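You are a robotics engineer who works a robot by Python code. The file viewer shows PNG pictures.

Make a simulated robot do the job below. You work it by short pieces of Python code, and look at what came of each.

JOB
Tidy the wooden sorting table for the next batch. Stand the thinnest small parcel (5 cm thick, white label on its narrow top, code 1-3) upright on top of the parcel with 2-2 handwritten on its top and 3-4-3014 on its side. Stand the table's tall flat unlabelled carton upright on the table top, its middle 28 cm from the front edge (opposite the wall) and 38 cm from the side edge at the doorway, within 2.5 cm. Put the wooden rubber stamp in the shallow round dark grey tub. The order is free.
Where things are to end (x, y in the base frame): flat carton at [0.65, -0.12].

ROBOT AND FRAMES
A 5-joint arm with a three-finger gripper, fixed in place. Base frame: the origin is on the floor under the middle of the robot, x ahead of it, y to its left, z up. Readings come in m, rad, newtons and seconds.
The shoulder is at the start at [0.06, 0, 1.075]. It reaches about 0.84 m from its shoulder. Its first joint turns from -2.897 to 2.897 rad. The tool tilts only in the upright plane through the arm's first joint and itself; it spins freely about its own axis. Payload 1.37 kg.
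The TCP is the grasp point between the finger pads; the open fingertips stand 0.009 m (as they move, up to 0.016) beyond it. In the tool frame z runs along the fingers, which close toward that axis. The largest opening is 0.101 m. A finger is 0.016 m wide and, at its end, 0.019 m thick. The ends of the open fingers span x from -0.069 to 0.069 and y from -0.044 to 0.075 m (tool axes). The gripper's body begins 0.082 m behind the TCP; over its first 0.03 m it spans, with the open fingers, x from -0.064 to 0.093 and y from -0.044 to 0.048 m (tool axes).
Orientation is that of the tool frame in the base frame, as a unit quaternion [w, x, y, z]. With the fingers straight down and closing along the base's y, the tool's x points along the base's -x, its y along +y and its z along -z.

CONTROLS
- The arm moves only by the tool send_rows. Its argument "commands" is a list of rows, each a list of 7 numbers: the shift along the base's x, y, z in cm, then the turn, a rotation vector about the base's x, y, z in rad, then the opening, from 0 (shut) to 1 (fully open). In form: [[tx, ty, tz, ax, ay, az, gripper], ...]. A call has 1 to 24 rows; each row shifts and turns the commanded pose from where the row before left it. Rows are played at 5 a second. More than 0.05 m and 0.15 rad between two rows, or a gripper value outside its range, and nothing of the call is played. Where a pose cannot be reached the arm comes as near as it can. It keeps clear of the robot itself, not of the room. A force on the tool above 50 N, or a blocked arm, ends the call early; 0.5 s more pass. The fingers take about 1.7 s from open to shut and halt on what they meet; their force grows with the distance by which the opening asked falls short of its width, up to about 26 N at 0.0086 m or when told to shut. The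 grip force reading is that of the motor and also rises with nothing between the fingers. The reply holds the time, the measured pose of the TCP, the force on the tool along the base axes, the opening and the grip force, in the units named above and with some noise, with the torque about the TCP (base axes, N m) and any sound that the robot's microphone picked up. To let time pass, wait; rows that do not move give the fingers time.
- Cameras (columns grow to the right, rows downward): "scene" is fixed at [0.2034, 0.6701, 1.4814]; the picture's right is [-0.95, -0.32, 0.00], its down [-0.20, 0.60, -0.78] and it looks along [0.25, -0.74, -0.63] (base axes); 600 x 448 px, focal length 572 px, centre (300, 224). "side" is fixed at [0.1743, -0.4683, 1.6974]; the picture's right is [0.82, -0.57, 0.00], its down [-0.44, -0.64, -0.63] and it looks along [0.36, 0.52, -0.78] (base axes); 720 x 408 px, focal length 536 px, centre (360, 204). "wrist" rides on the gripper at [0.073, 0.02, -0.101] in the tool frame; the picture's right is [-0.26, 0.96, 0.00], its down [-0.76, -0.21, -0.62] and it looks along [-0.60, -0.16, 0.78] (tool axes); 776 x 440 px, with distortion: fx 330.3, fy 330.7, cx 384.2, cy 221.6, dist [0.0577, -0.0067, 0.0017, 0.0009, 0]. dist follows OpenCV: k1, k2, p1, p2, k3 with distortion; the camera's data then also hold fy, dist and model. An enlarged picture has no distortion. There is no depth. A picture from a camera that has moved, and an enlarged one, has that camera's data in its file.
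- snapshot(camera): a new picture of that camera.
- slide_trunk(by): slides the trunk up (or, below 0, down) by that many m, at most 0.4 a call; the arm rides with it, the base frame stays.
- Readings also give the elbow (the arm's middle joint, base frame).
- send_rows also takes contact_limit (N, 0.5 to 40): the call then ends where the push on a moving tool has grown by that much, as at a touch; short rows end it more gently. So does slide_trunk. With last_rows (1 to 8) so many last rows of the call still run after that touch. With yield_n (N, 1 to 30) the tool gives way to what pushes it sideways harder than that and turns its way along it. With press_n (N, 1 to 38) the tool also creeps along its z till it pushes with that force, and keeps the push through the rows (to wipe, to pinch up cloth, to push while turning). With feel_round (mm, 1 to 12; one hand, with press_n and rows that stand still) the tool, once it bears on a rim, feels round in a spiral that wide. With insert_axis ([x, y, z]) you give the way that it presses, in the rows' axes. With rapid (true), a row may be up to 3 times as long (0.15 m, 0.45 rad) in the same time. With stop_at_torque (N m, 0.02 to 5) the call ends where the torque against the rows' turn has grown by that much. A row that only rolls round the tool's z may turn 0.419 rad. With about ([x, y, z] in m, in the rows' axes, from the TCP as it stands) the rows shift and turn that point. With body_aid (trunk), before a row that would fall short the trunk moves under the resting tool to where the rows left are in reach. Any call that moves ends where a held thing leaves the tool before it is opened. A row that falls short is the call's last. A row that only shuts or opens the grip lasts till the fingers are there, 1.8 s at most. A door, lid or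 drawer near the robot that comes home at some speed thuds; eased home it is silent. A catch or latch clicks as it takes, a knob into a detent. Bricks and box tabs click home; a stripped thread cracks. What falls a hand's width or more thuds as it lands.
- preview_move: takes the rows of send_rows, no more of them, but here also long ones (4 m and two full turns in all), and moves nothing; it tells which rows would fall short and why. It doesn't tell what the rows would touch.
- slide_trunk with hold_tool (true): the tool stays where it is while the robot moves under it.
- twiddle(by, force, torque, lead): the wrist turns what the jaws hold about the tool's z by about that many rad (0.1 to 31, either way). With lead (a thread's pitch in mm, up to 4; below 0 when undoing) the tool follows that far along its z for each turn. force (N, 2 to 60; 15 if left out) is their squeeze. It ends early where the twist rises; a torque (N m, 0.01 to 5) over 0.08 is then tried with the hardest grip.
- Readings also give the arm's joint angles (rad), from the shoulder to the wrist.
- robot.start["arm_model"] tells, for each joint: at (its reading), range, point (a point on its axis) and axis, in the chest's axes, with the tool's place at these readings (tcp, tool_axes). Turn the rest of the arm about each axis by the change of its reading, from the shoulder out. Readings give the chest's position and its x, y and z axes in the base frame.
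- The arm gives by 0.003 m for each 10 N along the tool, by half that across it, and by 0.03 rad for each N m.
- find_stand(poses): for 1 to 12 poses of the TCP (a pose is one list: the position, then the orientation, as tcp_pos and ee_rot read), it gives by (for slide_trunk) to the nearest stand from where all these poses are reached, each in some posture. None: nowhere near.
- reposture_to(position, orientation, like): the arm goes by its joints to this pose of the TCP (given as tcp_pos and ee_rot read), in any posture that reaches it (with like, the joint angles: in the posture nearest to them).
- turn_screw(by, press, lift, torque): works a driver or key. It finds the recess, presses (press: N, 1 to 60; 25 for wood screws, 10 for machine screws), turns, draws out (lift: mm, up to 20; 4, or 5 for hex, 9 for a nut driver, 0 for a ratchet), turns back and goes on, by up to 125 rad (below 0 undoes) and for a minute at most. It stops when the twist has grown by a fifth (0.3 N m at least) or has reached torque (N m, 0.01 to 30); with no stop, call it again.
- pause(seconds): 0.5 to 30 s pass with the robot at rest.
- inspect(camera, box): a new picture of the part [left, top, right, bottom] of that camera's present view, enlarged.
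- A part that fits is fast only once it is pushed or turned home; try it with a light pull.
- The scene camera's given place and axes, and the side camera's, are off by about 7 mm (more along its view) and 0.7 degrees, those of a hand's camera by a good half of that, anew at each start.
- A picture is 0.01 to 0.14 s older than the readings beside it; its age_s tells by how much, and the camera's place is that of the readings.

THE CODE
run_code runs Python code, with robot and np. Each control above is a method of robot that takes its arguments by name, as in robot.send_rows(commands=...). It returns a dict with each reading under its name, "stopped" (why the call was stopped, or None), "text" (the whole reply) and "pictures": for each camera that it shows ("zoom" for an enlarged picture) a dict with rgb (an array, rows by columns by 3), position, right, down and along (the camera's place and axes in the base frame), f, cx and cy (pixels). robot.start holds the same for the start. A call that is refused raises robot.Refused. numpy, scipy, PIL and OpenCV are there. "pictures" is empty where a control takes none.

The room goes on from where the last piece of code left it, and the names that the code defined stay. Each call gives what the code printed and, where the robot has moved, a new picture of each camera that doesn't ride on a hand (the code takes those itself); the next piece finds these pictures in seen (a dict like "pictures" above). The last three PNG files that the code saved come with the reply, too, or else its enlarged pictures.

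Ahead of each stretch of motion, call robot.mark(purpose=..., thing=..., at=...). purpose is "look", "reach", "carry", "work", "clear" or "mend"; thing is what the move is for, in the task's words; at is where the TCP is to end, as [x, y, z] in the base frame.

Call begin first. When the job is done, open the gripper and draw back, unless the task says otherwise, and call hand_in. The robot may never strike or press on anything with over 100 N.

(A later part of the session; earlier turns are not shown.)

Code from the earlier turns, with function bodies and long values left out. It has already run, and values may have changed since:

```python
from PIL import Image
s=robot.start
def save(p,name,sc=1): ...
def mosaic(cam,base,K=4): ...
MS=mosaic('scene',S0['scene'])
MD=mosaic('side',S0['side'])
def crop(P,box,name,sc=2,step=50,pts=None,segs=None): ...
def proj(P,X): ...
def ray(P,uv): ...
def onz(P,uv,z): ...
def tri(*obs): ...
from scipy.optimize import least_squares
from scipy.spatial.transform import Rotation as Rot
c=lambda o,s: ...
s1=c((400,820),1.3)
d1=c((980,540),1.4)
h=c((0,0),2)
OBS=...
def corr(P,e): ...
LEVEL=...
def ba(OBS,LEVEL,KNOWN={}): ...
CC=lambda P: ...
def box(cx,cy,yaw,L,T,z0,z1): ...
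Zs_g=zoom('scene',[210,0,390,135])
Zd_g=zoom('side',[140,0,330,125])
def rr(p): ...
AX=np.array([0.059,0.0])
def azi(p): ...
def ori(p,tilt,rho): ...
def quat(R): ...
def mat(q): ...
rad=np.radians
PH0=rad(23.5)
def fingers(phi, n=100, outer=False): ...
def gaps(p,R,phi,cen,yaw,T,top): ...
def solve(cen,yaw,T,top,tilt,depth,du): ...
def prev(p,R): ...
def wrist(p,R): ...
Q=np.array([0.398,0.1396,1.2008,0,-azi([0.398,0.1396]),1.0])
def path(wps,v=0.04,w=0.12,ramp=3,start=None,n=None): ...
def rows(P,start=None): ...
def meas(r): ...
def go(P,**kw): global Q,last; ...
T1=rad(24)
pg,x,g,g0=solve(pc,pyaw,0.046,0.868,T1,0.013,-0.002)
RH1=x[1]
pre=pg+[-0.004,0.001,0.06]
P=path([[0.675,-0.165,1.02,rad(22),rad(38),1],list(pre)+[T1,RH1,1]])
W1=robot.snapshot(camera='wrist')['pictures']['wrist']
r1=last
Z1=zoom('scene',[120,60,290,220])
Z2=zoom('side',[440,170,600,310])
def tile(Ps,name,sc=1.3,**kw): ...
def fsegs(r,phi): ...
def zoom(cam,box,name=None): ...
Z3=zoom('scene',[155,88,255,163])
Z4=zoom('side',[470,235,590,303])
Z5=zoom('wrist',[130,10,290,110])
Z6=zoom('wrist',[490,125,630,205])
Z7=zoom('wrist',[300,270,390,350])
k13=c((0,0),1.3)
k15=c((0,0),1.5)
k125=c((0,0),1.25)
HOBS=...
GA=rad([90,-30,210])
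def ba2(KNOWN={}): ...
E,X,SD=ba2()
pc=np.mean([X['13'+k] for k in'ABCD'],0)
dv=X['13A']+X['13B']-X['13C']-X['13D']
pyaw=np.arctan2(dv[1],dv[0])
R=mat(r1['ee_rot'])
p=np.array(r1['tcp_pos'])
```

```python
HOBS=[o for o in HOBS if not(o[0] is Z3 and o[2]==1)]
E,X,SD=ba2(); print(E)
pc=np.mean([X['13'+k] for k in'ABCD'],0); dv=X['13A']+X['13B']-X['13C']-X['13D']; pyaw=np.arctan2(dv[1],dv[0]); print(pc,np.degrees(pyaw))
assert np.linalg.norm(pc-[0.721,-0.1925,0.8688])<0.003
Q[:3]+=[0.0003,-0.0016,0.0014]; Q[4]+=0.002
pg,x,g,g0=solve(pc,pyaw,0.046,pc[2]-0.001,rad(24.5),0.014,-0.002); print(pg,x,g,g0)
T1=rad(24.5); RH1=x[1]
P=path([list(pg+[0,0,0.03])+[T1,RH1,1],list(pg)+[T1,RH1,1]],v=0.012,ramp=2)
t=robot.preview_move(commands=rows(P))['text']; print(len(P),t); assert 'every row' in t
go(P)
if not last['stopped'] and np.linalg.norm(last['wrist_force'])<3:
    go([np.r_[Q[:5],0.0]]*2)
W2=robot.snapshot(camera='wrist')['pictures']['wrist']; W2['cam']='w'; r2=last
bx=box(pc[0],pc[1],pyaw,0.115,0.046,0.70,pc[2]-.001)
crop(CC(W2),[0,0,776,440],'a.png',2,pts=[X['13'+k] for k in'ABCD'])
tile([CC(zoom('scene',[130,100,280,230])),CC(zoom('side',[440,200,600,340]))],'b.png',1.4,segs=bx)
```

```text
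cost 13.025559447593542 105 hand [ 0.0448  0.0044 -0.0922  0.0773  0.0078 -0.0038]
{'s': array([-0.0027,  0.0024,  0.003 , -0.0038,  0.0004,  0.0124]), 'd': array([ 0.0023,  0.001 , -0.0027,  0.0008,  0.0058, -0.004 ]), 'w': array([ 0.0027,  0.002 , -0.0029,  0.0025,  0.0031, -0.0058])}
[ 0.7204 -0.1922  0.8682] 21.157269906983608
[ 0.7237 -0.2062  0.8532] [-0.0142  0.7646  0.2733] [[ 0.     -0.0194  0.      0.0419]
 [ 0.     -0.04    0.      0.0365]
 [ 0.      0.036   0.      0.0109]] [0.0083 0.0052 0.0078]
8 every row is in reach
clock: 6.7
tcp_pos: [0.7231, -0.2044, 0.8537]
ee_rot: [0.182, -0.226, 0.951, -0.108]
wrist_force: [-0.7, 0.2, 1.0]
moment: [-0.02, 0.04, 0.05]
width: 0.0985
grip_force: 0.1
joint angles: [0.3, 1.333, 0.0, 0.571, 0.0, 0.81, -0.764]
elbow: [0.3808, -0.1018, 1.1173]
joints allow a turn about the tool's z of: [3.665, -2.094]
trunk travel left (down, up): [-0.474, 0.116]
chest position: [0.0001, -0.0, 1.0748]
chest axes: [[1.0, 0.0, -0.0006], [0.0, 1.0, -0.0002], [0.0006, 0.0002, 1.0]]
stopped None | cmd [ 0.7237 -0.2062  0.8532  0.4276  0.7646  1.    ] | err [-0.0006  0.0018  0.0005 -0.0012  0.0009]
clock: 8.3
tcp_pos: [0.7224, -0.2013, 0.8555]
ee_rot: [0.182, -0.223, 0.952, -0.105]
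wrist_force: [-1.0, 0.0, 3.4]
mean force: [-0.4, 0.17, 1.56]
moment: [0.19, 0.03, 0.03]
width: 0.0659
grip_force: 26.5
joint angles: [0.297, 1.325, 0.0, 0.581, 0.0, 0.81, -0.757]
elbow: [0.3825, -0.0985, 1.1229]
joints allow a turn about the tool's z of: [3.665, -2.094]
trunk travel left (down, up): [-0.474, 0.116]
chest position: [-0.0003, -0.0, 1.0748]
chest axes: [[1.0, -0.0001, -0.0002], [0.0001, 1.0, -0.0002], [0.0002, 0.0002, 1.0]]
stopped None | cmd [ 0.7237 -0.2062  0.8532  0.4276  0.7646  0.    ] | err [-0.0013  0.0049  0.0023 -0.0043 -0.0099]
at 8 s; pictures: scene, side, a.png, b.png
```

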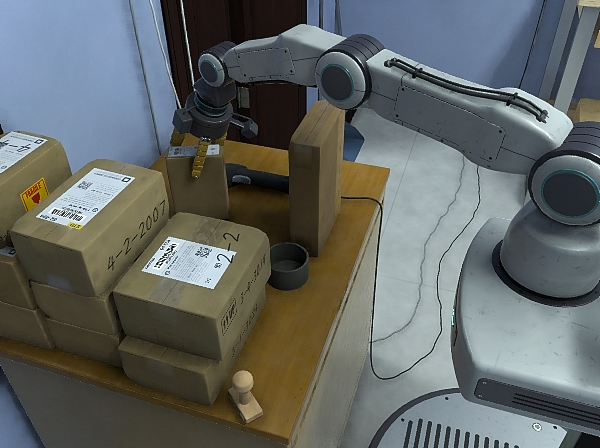

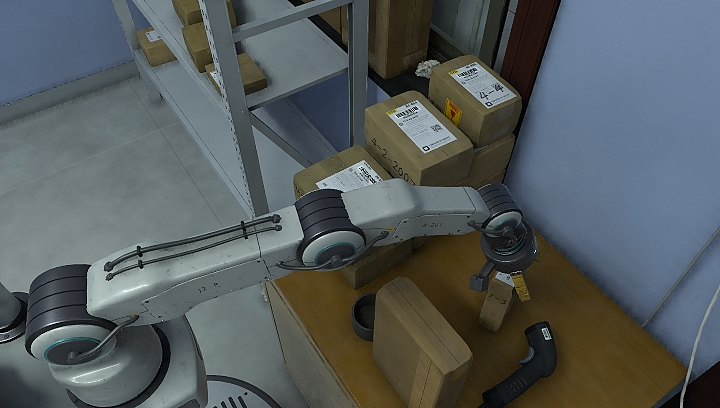

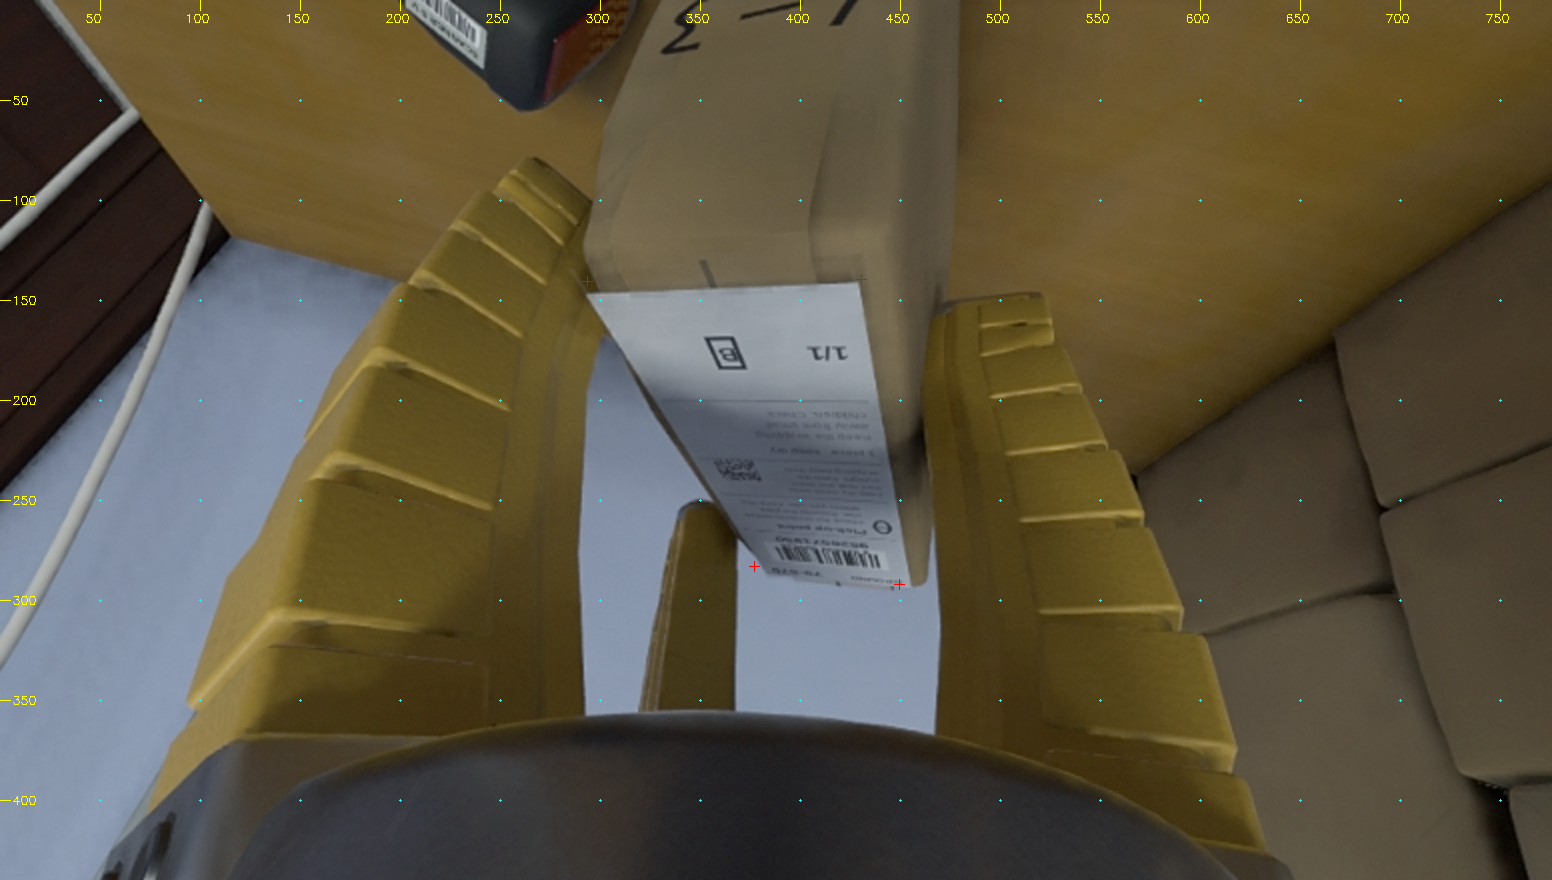

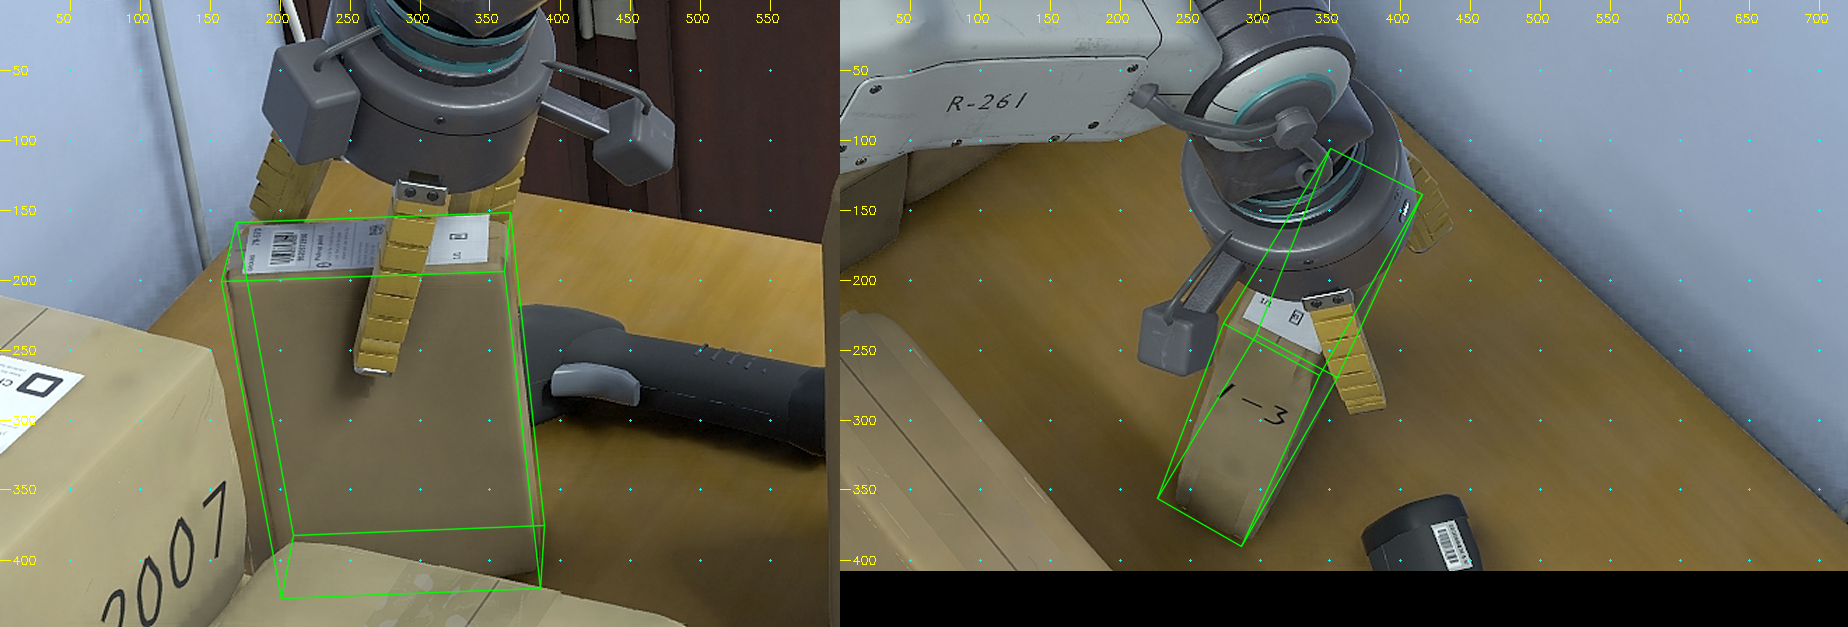

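```python
cs,cd=CC(MS),CC(MD)
q22=np.array([onz(cs,s1(*uv),0.886) for uv in [(68,452),(607,587),(405,38),(870,145)]]+[onz(cd,d1(*uv),0.886) for uv in [(272,228),(650,52),(945,375),(563,590)]]); print(q22,q22.mean(0),X['22A'],X['tFL'])
robot.mark(purpose='carry',thing='thinnest small parcel (1-3)',at=[0.573,0.103,1.042])
go(path([[Q[0]-0.002,Q[1]+0.002,Q[2]+0.04,T1,RH1,0]],v=0.015,ramp=2))
W3=robot.snapshot(camera='wrist')['pictures']['wrist']; W3['cam']='w'; r3=last
def carried(segs,ra,rb):
    M=mat(rb['ee_rot'])@mat(ra['ee_rot']).T; f=lambda a:M@(a-ra['tcp_pos'])+rb['tcp_pos']
    return [(f(a),f(b)) for a,b in segs]
crop(CC(W3),[0,0,776,440],'a.png',2)
Z8,Z9=zoom('scene',[130,90,280,220]),zoom('side',[440,190,600,330])
tile([CC(Z8),CC(Z9)],'b.png',1.4,segs=carried(bx,r2,r3))
```

```text
[[0.6455 0.2118 0.886 ]
 [0.4833 0.2111 0.886 ]
 [0.6439 0.0174 0.886 ]
 [0.4815 0.022  0.886 ]
 [0.4845 0.2086 0.886 ]
 [0.6502 0.2064 0.886 ]
 [0.6448 0.0162 0.886 ]
 [0.4832 0.0146 0.886 ]] [0.5646 0.1135 0.886 ] [0.6276 0.1626 0.888 ] [0.3713 0.2467 0.6986]
clock: 9.6
tcp_pos: [0.7199, -0.2032, 0.8926]
ee_rot: [0.182, -0.224, 0.951, -0.108]
wrist_force: [0.6, 0.3, -2.4]
moment: [0.01, -0.01, 0.03]
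width: 0.0641
grip_force: 21.1
joint angles: [0.298, 1.25, 0.0, 0.611, 0.0, 0.855, -0.761]
elbow: [0.3778, -0.0985, 1.1462]
joints allow a turn about the tool's z of: [3.665, -2.094]
trunk travel left (down, up): [-0.474, 0.116]
chest position: [0.0004, -0.0001, 1.0748]
chest axes: [[1.0, 0.0, -0.0008], [0.0, 1.0, -0.0001], [0.0008, 0.0001, 1.0]]
stopped None | cmd [ 0.7217 -0.2042  0.8932  0.4276  0.7646  0.    ] | err [-0.0018  0.001  -0.0006 -0.001  -0.0031]
at 10 s; pictures: scene, side, a.png, b.png
```

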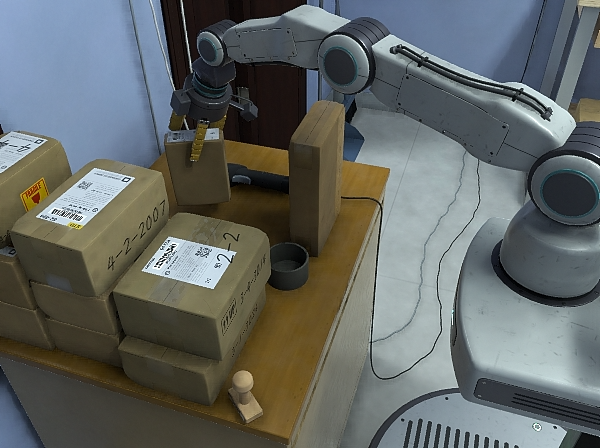

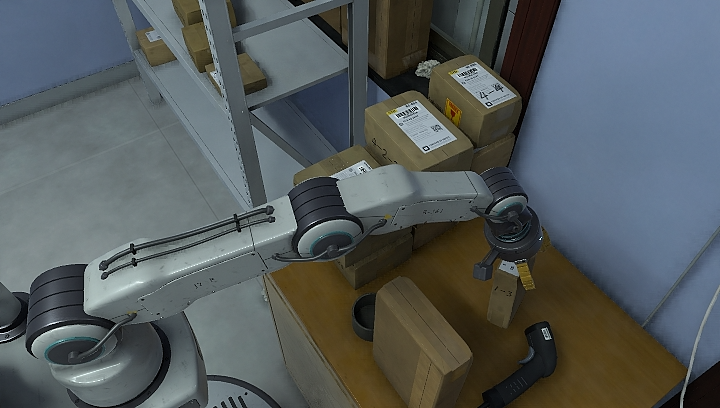

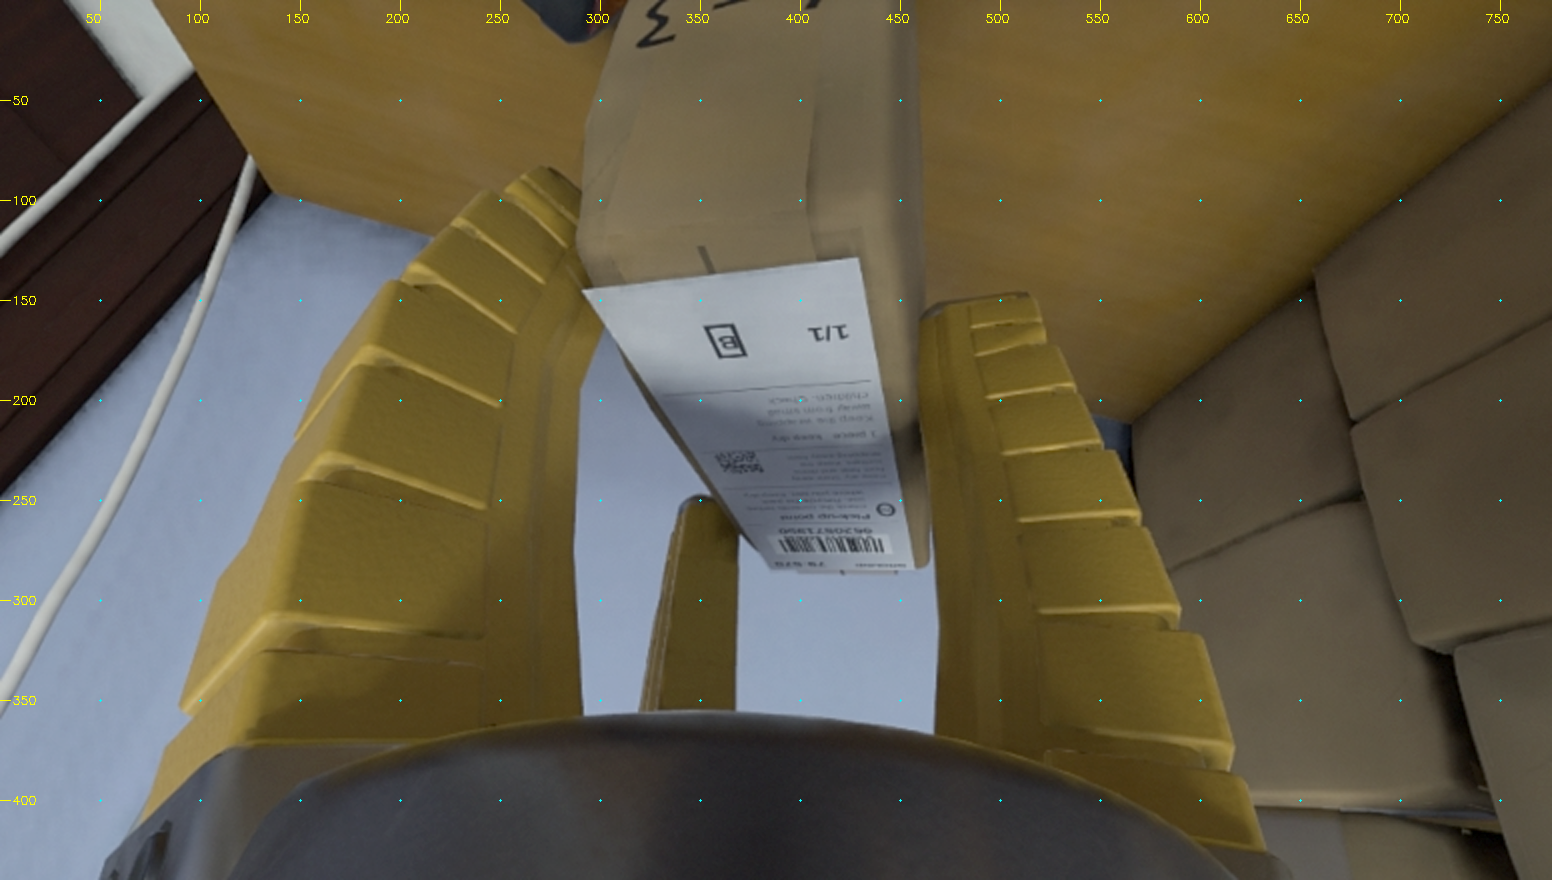

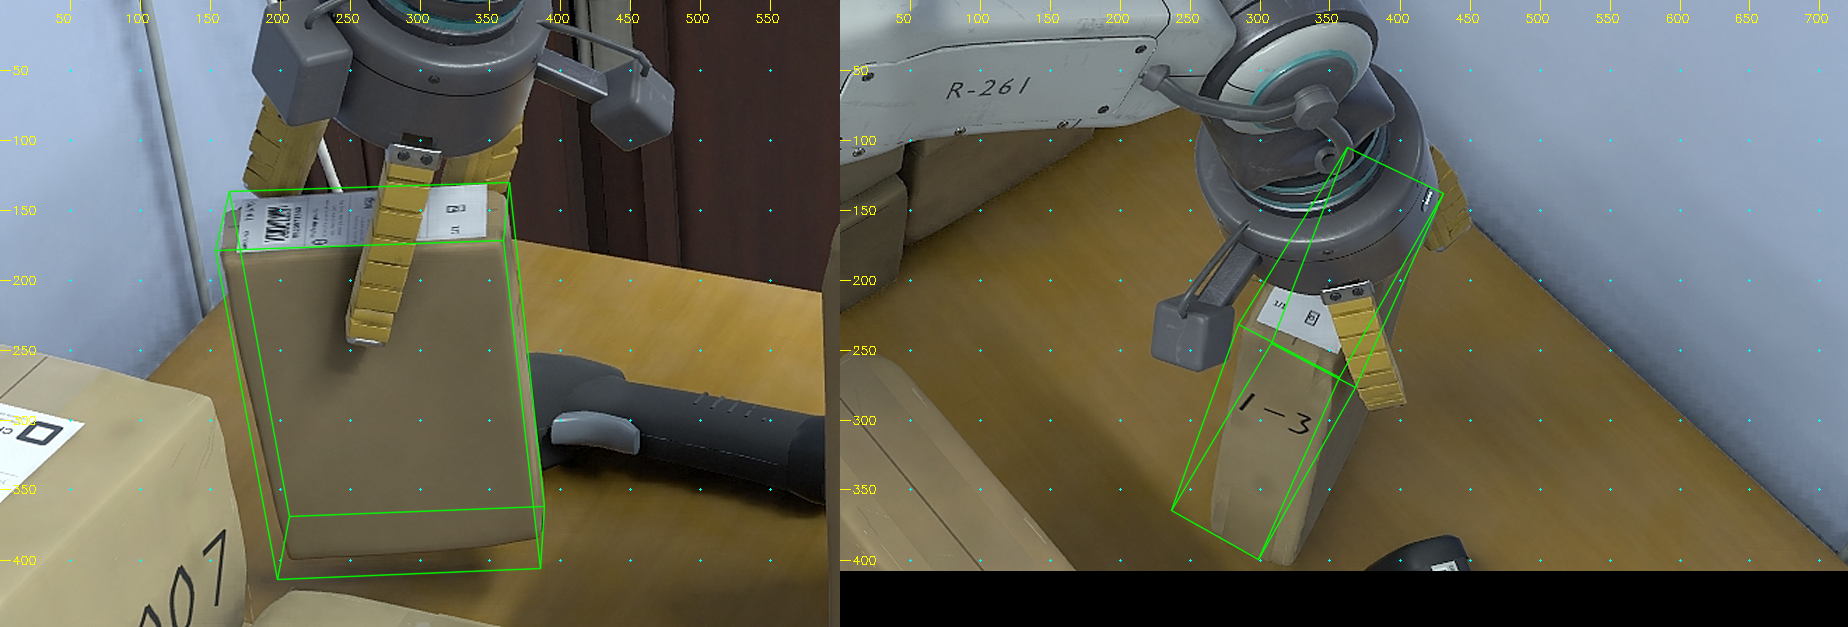

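```python
def fitpose(obs,ref,x0=np.zeros(6)):
    def res(x):
        M=Rot.from_rotvec(x[3:]).as_matrix(); r=[]
        for P,Pt,uv in obs:
            P2=CC(P); Y=M@(Pt-ref)+ref+x[:3]; r.extend((proj(P2,Y)-uv)/P['f']*np.linalg.norm(Y-P2['position'])*(2 if P['cam']=='w' else 1))
        return np.array(r)*1000
    so=least_squares(res,x0); print('rms mm',np.sqrt(np.mean(so.fun**2))); return so.x
k14=c((0,0),1.4)
ob=[(W3,X['13A'],h(914,568)),(W3,X['13B'],h(770,569)),(W3,X['13C'],h(582,290)),(W3,X['13D'],h(858,258)),
(Z8,X['13A'],k14(238,251)),(Z8,X['13C'],k14(487,184)),(Z8,X['13D'],k14(486,237)),(Z9,X['13D'],k14(417,319))]
xp=fitpose(ob,pc,np.array([0,0,.04,0,0,0])); M=Rot.from_rotvec(xp[3:]).as_matrix(); print(xp,'lean',np.degrees(np.arccos(M[2,2])),M[:,2])
def inhand(xp,ref,r):
    M=Rot.from_rotvec(xp[3:]).as_matrix(); R=mat(r['ee_rot']); return R.T@(ref+xp[:3]-r['tcp_pos']),R.T@M
def upright(Mt,x0):
    return least_squares(lambda a:(ori([1,0],*a)@Mt[:,2])[:2],x0).x
tt,Mt=inhand(xp,pc,r3); a=upright(Mt,[T1,RH1]); print(tt,np.degrees(a))
sg=[(M@(A-pc)+pc+xp[:3],M@(B-pc)+pc+xp[:3]) for A,B in bx]
tile([CC(Z8),CC(Z9)],'b.png',1.4,segs=sg)
```

```text
rms mm 0.7301990800223406
[-0.0021 -0.0011  0.0358 -0.1068 -0.0216  0.0387] lean 6.23967592085427 [-0.0236  0.1061  0.9941]
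[-0.0067  0.006  -0.0122] [21.962  29.3557]
at 10 s; pictures: b.png
```

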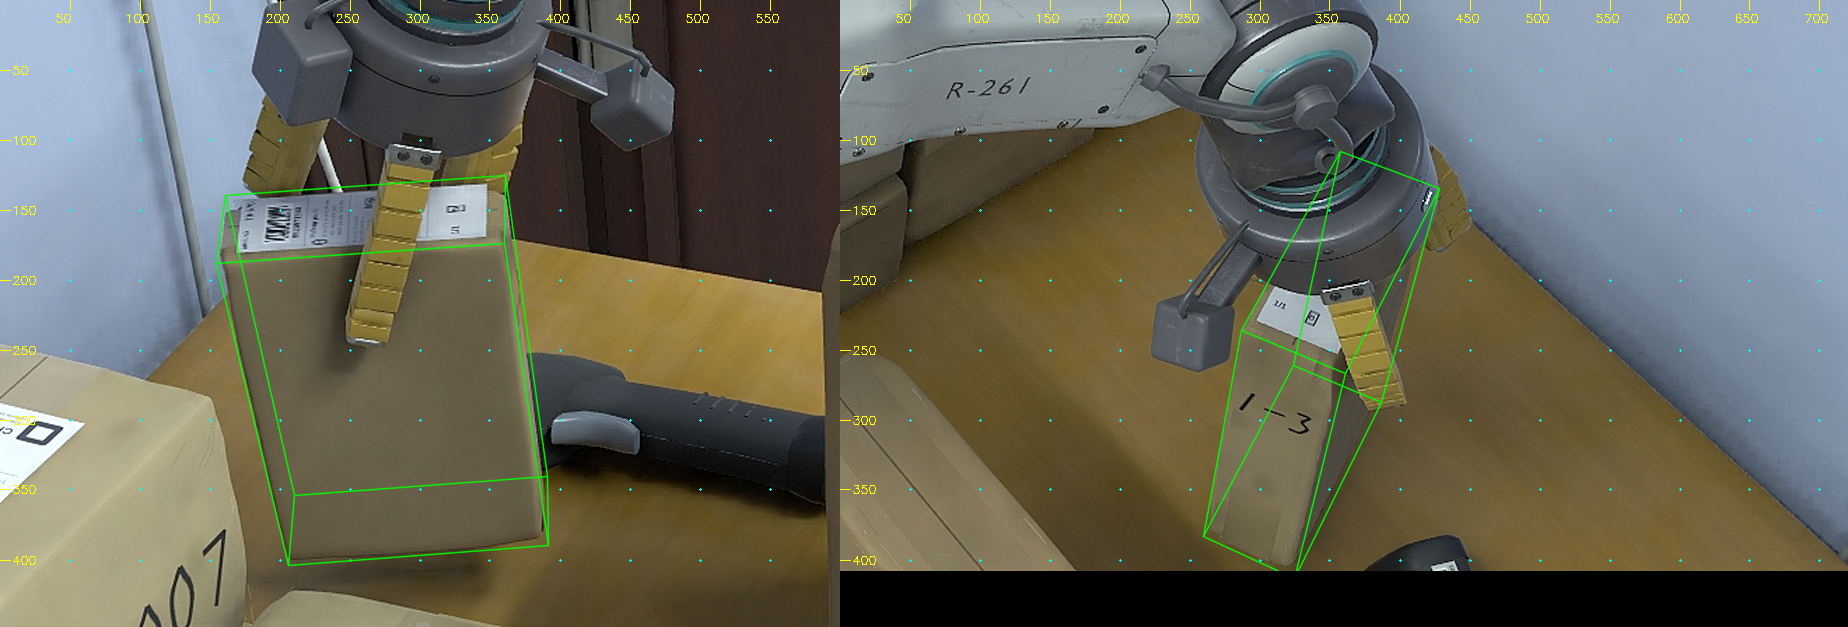

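```python
ZT=0.699
def place(top,tt,a):
    p=np.array(top,float)
    for i in range(5): p=np.array(top)-ori(p,*a)@tt
    return p
top1=np.array([0.566,0.113,0.887+pc[2]-ZT])
pp=place(top1,tt,a); print(pp)
P=path([[0.69,-0.18,0.99,rad(24),rad(39),0],[0.625,-0.07,1.08,rad(22.5),rad(32),0],[0.578,0.07,1.09,a[0],a[1],0],list(pp+[0,0,0.025])+[a[0],a[1],0]],v=0.03,ramp=3)
t=robot.preview_move(commands=rows(P))['text']; print(len(P),t); assert 'every row' in t
robot.mark(purpose='carry',thing='thinnest small parcel (1-3)',at=[float(v) for v in pp])
go(P)
W4=robot.snapshot(camera='wrist')['pictures']['wrist']; W4['cam']='w'; r4=last
lab=[(M@(X['13'+k]-pc)+pc+xp[:3],)*2 for k in 'ABCD']
crop(CC(W4),[0,0,776,440],'a.png',2,pts=[q[0] for q in carried(lab,r3,r4)])
Z8,Z9=zoom('scene',[70,80,290,290]),zoom('side',[290,50,450,210])
tile([CC(Z8),CC(Z9)],'b.png',1.4,segs=carried(sg,r3,r4))
```

```text
[0.5695 0.105  1.0438]
19 every row is in reach
clock: 11.8
tcp_pos: [0.6729, -0.1575, 1.0212]
ee_rot: [0.185, -0.19, 0.96, -0.088]
wrist_force: [0.8, -0.1, -0.2]
moment: [0.04, 0.04, -0.02]
width: 0.0016
grip_force: 5.3
joint angles: [0.253, 0.838, 0.0, 1.007, 0.0, 0.883, -0.642]
elbow: [0.3278, -0.0671, 1.2745]
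joints allow a turn about the tool's z of: [3.665, -2.269]
trunk travel left (down, up): [-0.474, 0.116]
chest position: [-0.0001, 0.0001, 1.0748]
chest axes: [[1.0, 0.0, -0.0003], [0.0, 1.0, -0.0003], [0.0003, 0.0003, 1.0]]
heard: thud
stopped in row 7: the held thing left the tool; the commanded pose is now the measured one
stopped stopped in row 7: the held thing left the tool; the commanded pose is now the measured one | cmd [ 0.6729 -0.1575  1.0212  0.4127  0.6417  0.    ] | err [0. 0. 0. 0. 0.]
at 12 s; pictures: scene, side, a.png, b.png
```

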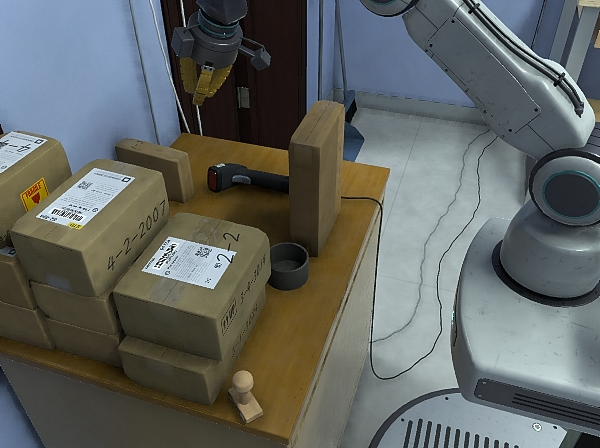

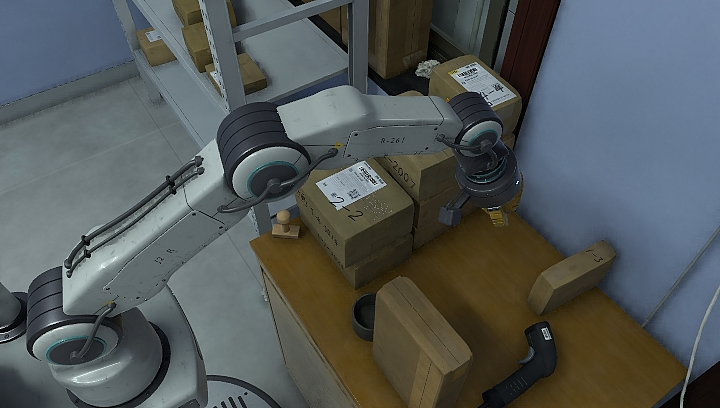

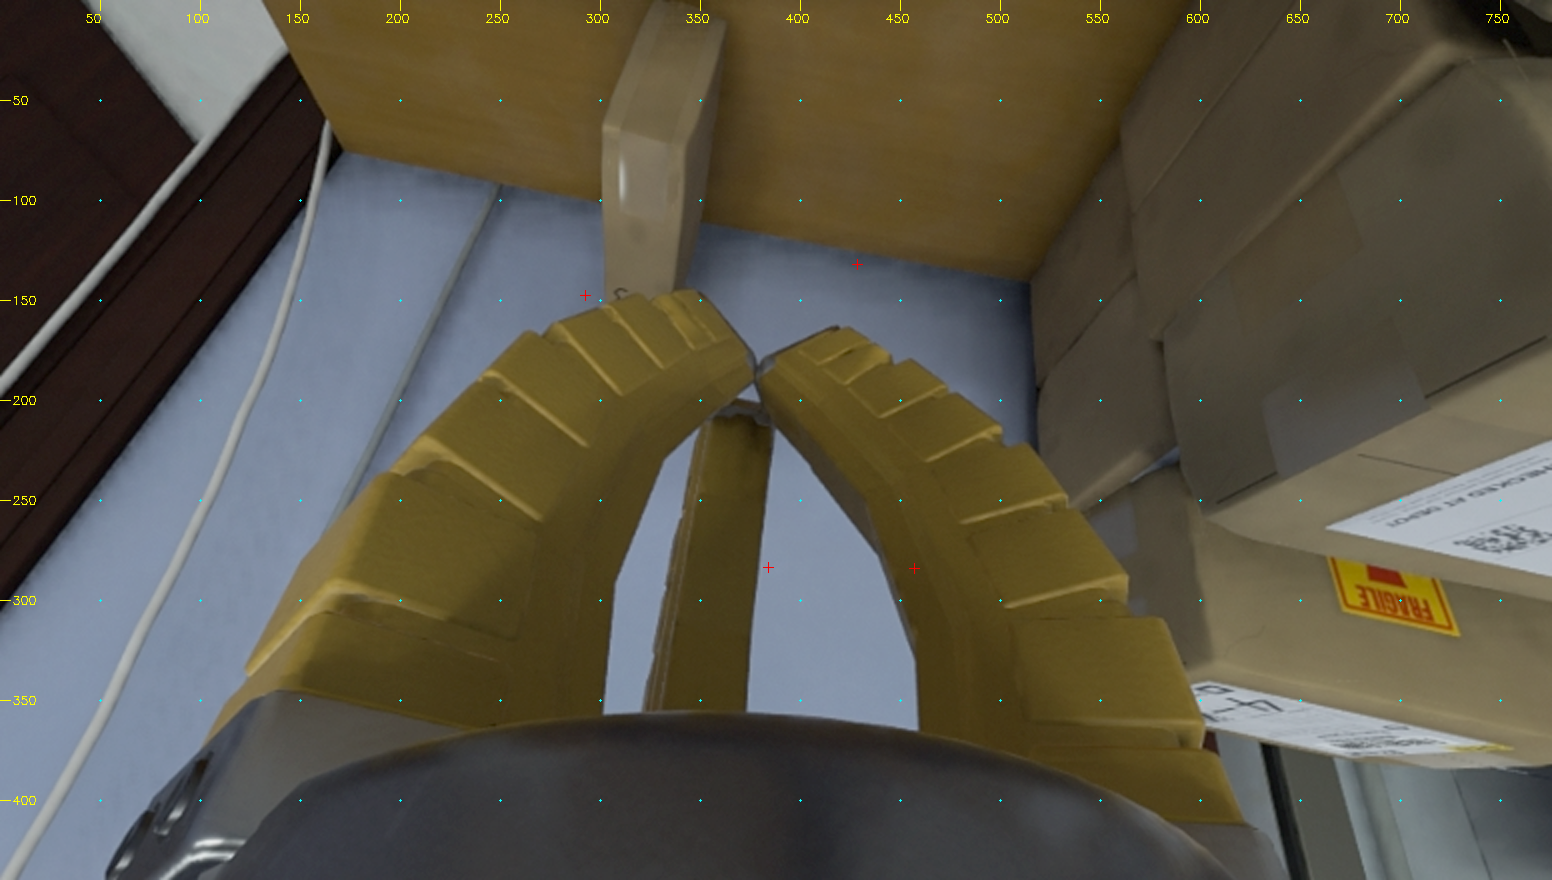

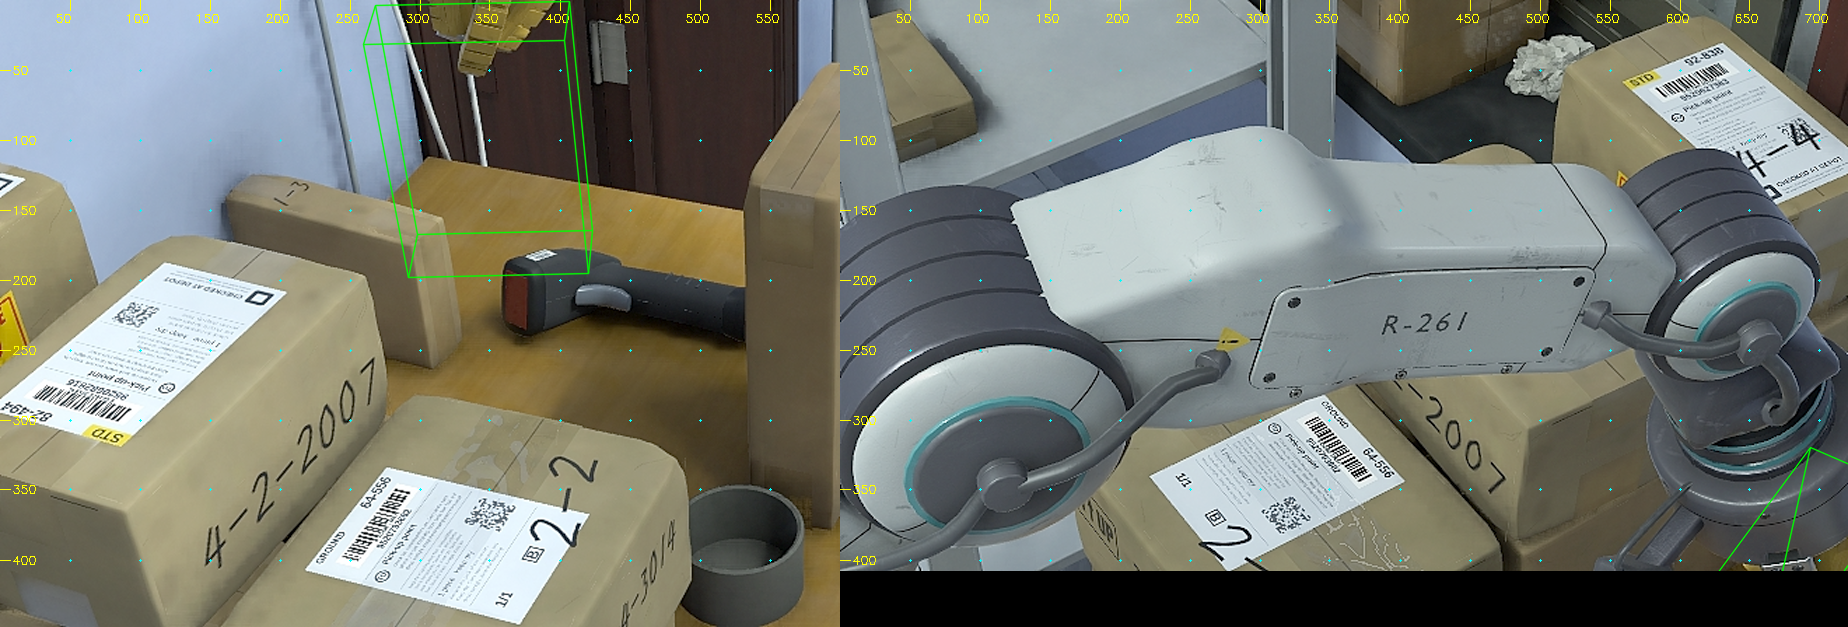

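```python
Za=zoom('scene',[100,125,220,215]); Zb=zoom('side',[500,230,650,325]); Zc=zoom('wrist',[260,0,420,170])
tile([Za,Zb],'a.png',1.5); crop(Zc,[0,0,776,443],'b.png',2)
Zg=zoom('scene',[150,10,290,115]); crop(Zg,[0,0,600,448],'c.png',2)
```

```text
at 12 s; pictures: a.png, b.png, c.png
```

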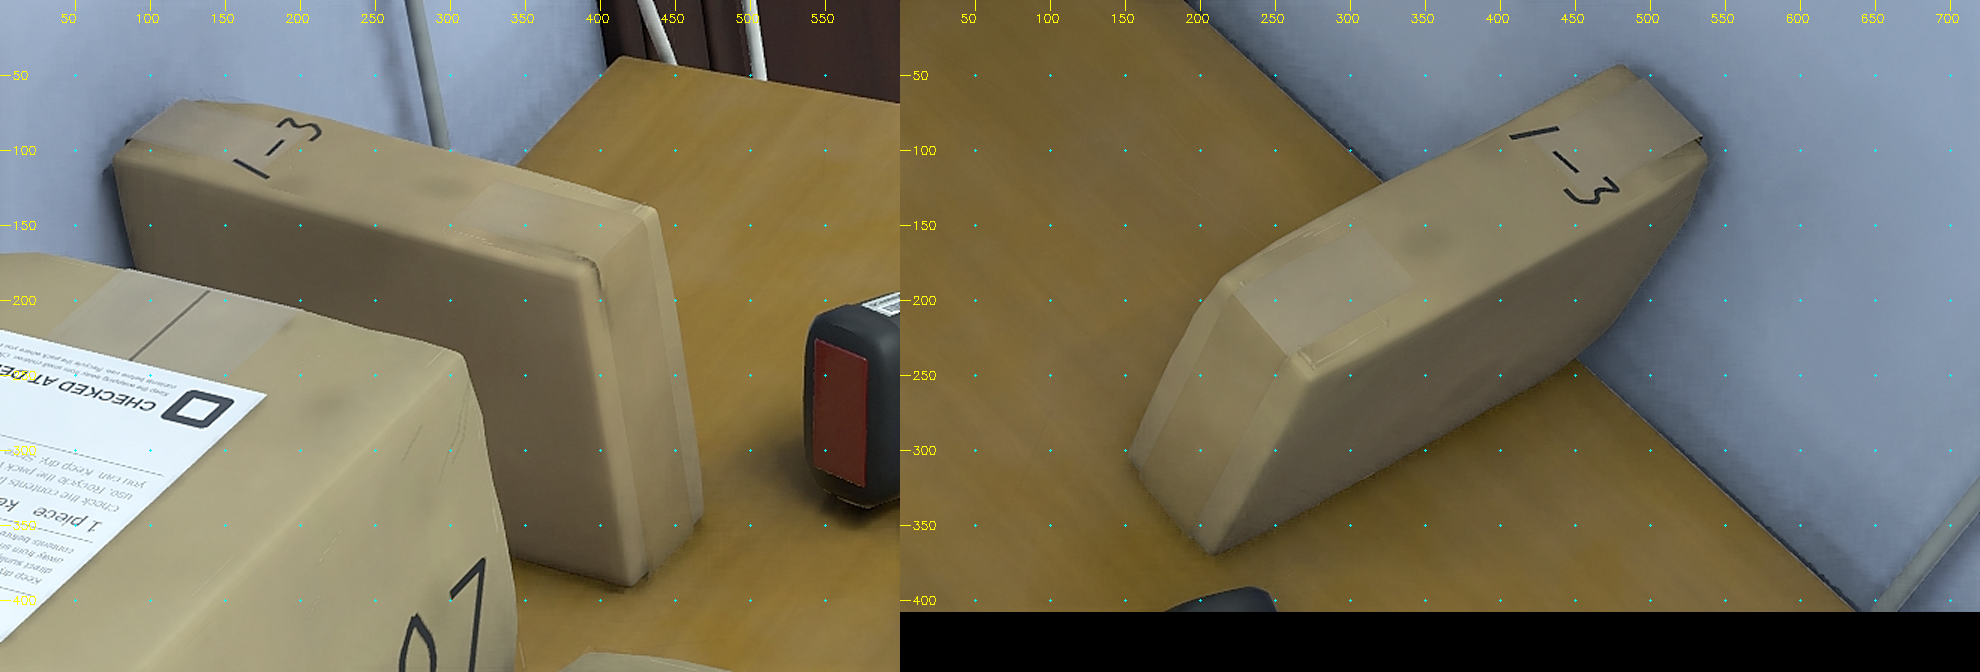

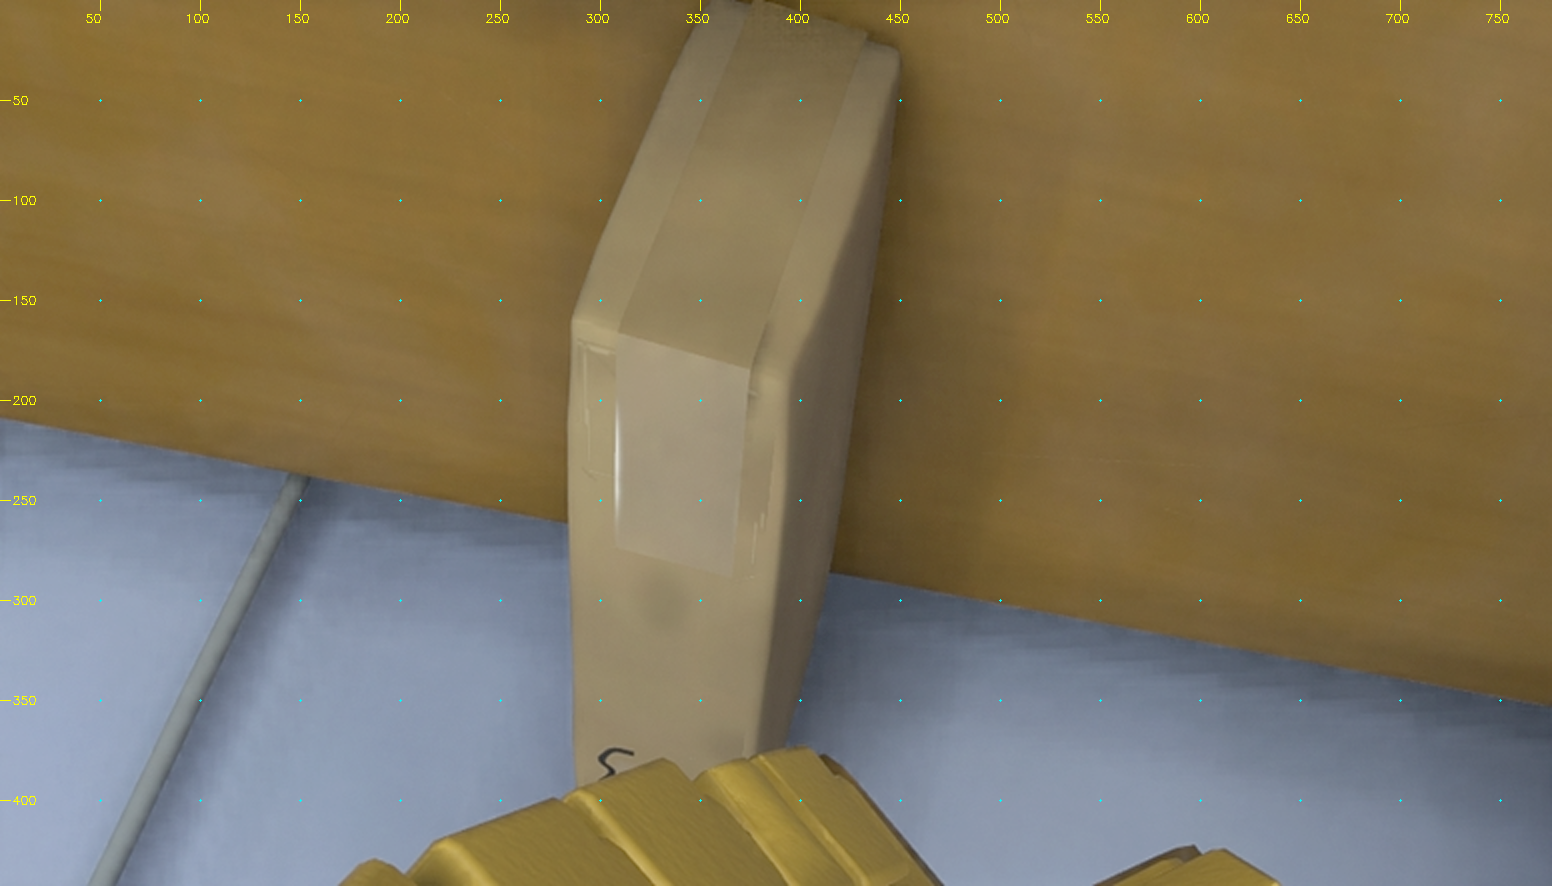

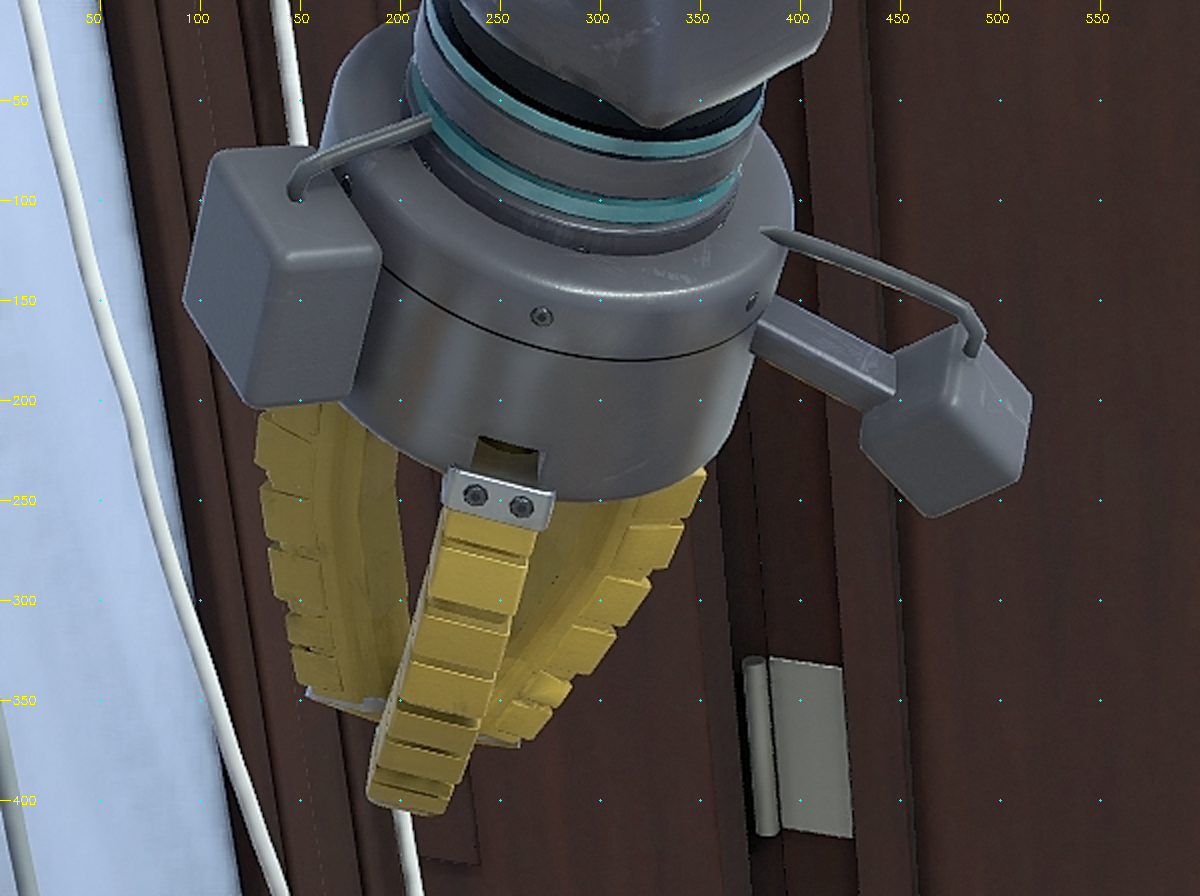

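```python
a_,b_,c_=CC(Za),CC(Zb),CC(Zc)
F={}
F['nL']=tri((a_,k15(603,256)),(b_,k15(336,294)),(c_,h(750,369)))
F['nR']=tri((a_,k15(641,217)),(b_,k15(388,354)),(c_,h(618,333)))
F['fL']=tri((a_,k15(127,140)),(b_,k15(745,80)))
F['fR']=tri((a_,k15(176,101)),(b_,k15(802,137)))
F['1top']=tri((a_,k15(234,157)),(b_,k15(657,128)))
F['1bot']=tri((a_,k15(268,178)),(b_,k15(611,139)))
for k in F: print(k,F[k])
n_=(F['nL'][0]+F['nR'][0])/2; f_=(F['fL'][0]+F['fR'][0])/2
print(n_,f_,np.linalg.norm(f_-n_),np.degrees(np.arctan2(*(f_-n_)[[1,0]])),np.degrees(azi(n_)),np.hypot(n_[0]-AX[0],n_[1]))
def totool(P,r,uv,fi,w):
    R=mat(r['ee_rot']);p=np.array(r['tcp_pos']); g=GA[fi]; e=np.array([np.cos(g),np.sin(g),0]); t=np.array([-np.sin(g),np.cos(g),0])
    o,d=ray(CC(P),uv); o=R.T@(o-p); d=R.T@d; Y=o+d*(w-o@t)/(d@t); return np.array([Y@e,Y[2]])
print('closed f0 inner',[totool(W4,r4,h(*uv),0,-0.007) for uv in[(765,372),(768,398),(806,455),(868,505),(900,560),(935,655)]])
print('closed f0 inner far',[totool(W4,r4,h(*uv),0,0.007) for uv in[(812,462),(878,556),(916,662),(918,725)]])
for nm,P,r,o0,o1 in[('open',W1,r1,(1194,291),(366,61)),('W2',W2,r2,(1044,296),(530,159)),('W3',W3,r3,(1032,296),(542,168)),('W4',W4,r4,(851,330),(695,292))]:
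    print(nm,totool(P,r,h(*o0),0,-0.0078),totool(P,r,h(*o1),1,0.0078))
for nm,P,r,o0,o2 in[('open',W1,r1,(1056,302),(688,577)),('W2',W2,r2,(933,315),(705,501)),('W3',W3,r3,(922,320),(706,495)),('W4',W4,r4,(763,372),(742,412))]:
    print(nm,'inner tip',totool(P,r,h(*o0),0,-0.007),totool(P,r,h(*o2),2,0.0))
```

```text
nL (array([ 0.7777, -0.2256,  0.8164]), [0.0011, 0.0006, 0.0013])
nR (array([ 0.7765, -0.2489,  0.8154]), [0.0001, 0.0005, 0.0006])
fL (array([ 0.9438, -0.243 ,  0.814 ]), [0.0, 0.0])
fR (array([ 0.9417, -0.267 ,  0.8139]), [0.0003, 0.0003])
1top (array([ 0.9048, -0.2402,  0.8167]), [0.0003, 0.0003])
1bot (array([ 0.8905, -0.2346,  0.8155]), [0.0002, 0.0002])
[ 0.7771 -0.2373  0.8159] [ 0.9428 -0.255   0.814 ] 0.16664678086276502 -6.112926008186959 -18.283673800488298 0.7562542678648385
closed f0 inner [array([0.0035, 0.0024]), array([ 0.0041, -0.0066]), array([ 0.0105, -0.0249]), array([ 0.0188, -0.0385]), array([ 0.0216, -0.0491]), array([ 0.0232, -0.063 ])]
closed f0 inner far [array([ 0.009, -0.01 ]), array([ 0.0183, -0.0355]), array([ 0.0208, -0.0545]), array([ 0.0196, -0.0629])]
open [ 0.0773 -0.0038] [ 0.0771 -0.0034]
W2 [0.0566 0.0054] [0.0568 0.0046]
W3 [0.0526 0.005 ] [0.0538 0.0022]
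W4 [0.021  0.0093] [0.0237 0.0064]
open inner tip [0.0589 0.004 ] [0.075  0.0212]
W2 inner tip [0.0376 0.0093] [0.0612 0.0376]
W3 inner tip [0.0337 0.0071] [0.0642 0.0432]
W4 inner tip [0.0031 0.0026] [0.016  0.0216]
at 12 s; pictures: none, as the robot has not moved
```

```python
AM=s['arm_model']
def fk(r):
    q=np.array(r['joint angles'])-AM['at']; Rm=np.eye(3); t=np.zeros(3); pts=[];axs=[]
    for i in range(7):
        a=np.array(AM['axis'][i]); pt=np.array(AM['point'][i]); pts.append(Rm@pt+t); axs.append(Rm@a)
        if np.linalg.norm(a)>0:
            Ri=Rot.from_rotvec(a/np.linalg.norm(a)*q[i]).as_matrix(); t=Rm@(pt-Ri@pt)+t; Rm=Rm@Ri
    C=np.array(r['chest axes']).T; o=np.array(r['chest position'])
    return np.array(pts)@C.T+o,np.array(axs)@C.T,C@(Rm@AM['tcp']+t)+o
pts,axs,tc=fk(r4); print(pts,tc)
ms=[]
for j in(3,5):
    for w in(0.03,0.04,0.05,0.06): ms+= [pts[j]+w*axs[j]]
md=[]
for j in(3,5):
    for w in(0.03,0.04,0.05,0.06): md+= [pts[j]-w*axs[j]]
Zarm=zoom('side',[200,60,540,250]); crop(CC(Zarm),[0,0,720,408],'a.png',2,pts=md)
cs,cd=CC(MS),CC(MD)
cc=(X['cA']+X['cB'])/2; dv=X['cA']-X['cB']; cyaw=np.arctan2(dv[1],dv[0]); print(cc,np.degrees(cyaw))
Zs2=zoom('scene',[195,90,395,270]); Zd2=zoom('side',[350,265,600,408])
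tile([CC(Zs2),CC(Zd2)],'b.png',1.5,segs=box(cc[0],cc[1],cyaw,0.174,0.058,ZT,cc[2]-.001))
so=least_squares(rr,[.48,-.06,.75,.04]); TUB=so.x; print('tub',TUB)
print(X['tFL'],X['tFR'],X['tBR'])
```

```text
[[ 0.0602 -0.0008  0.9185]
 [ 0.0603 -0.001   1.0749]
 [ 0.1332 -0.0199  1.1426]
 [ 0.3261 -0.0698  1.2745]
 [ 0.4138 -0.0925  1.2854]
 [ 0.5806 -0.1357  1.2368]
 [ 0.6077 -0.1426  1.1727]] [ 0.6718 -0.159   1.0216]
[ 0.4706 -0.2203  0.9617] 89.93724555578272
tub [ 0.4862 -0.0752  0.7473  0.0415]
[0.3713 0.2467 0.6986] [ 0.3698 -0.4995  0.6988] [ 0.9342 -0.5042  0.6989]
at 12 s; pictures: a.png, b.png
```

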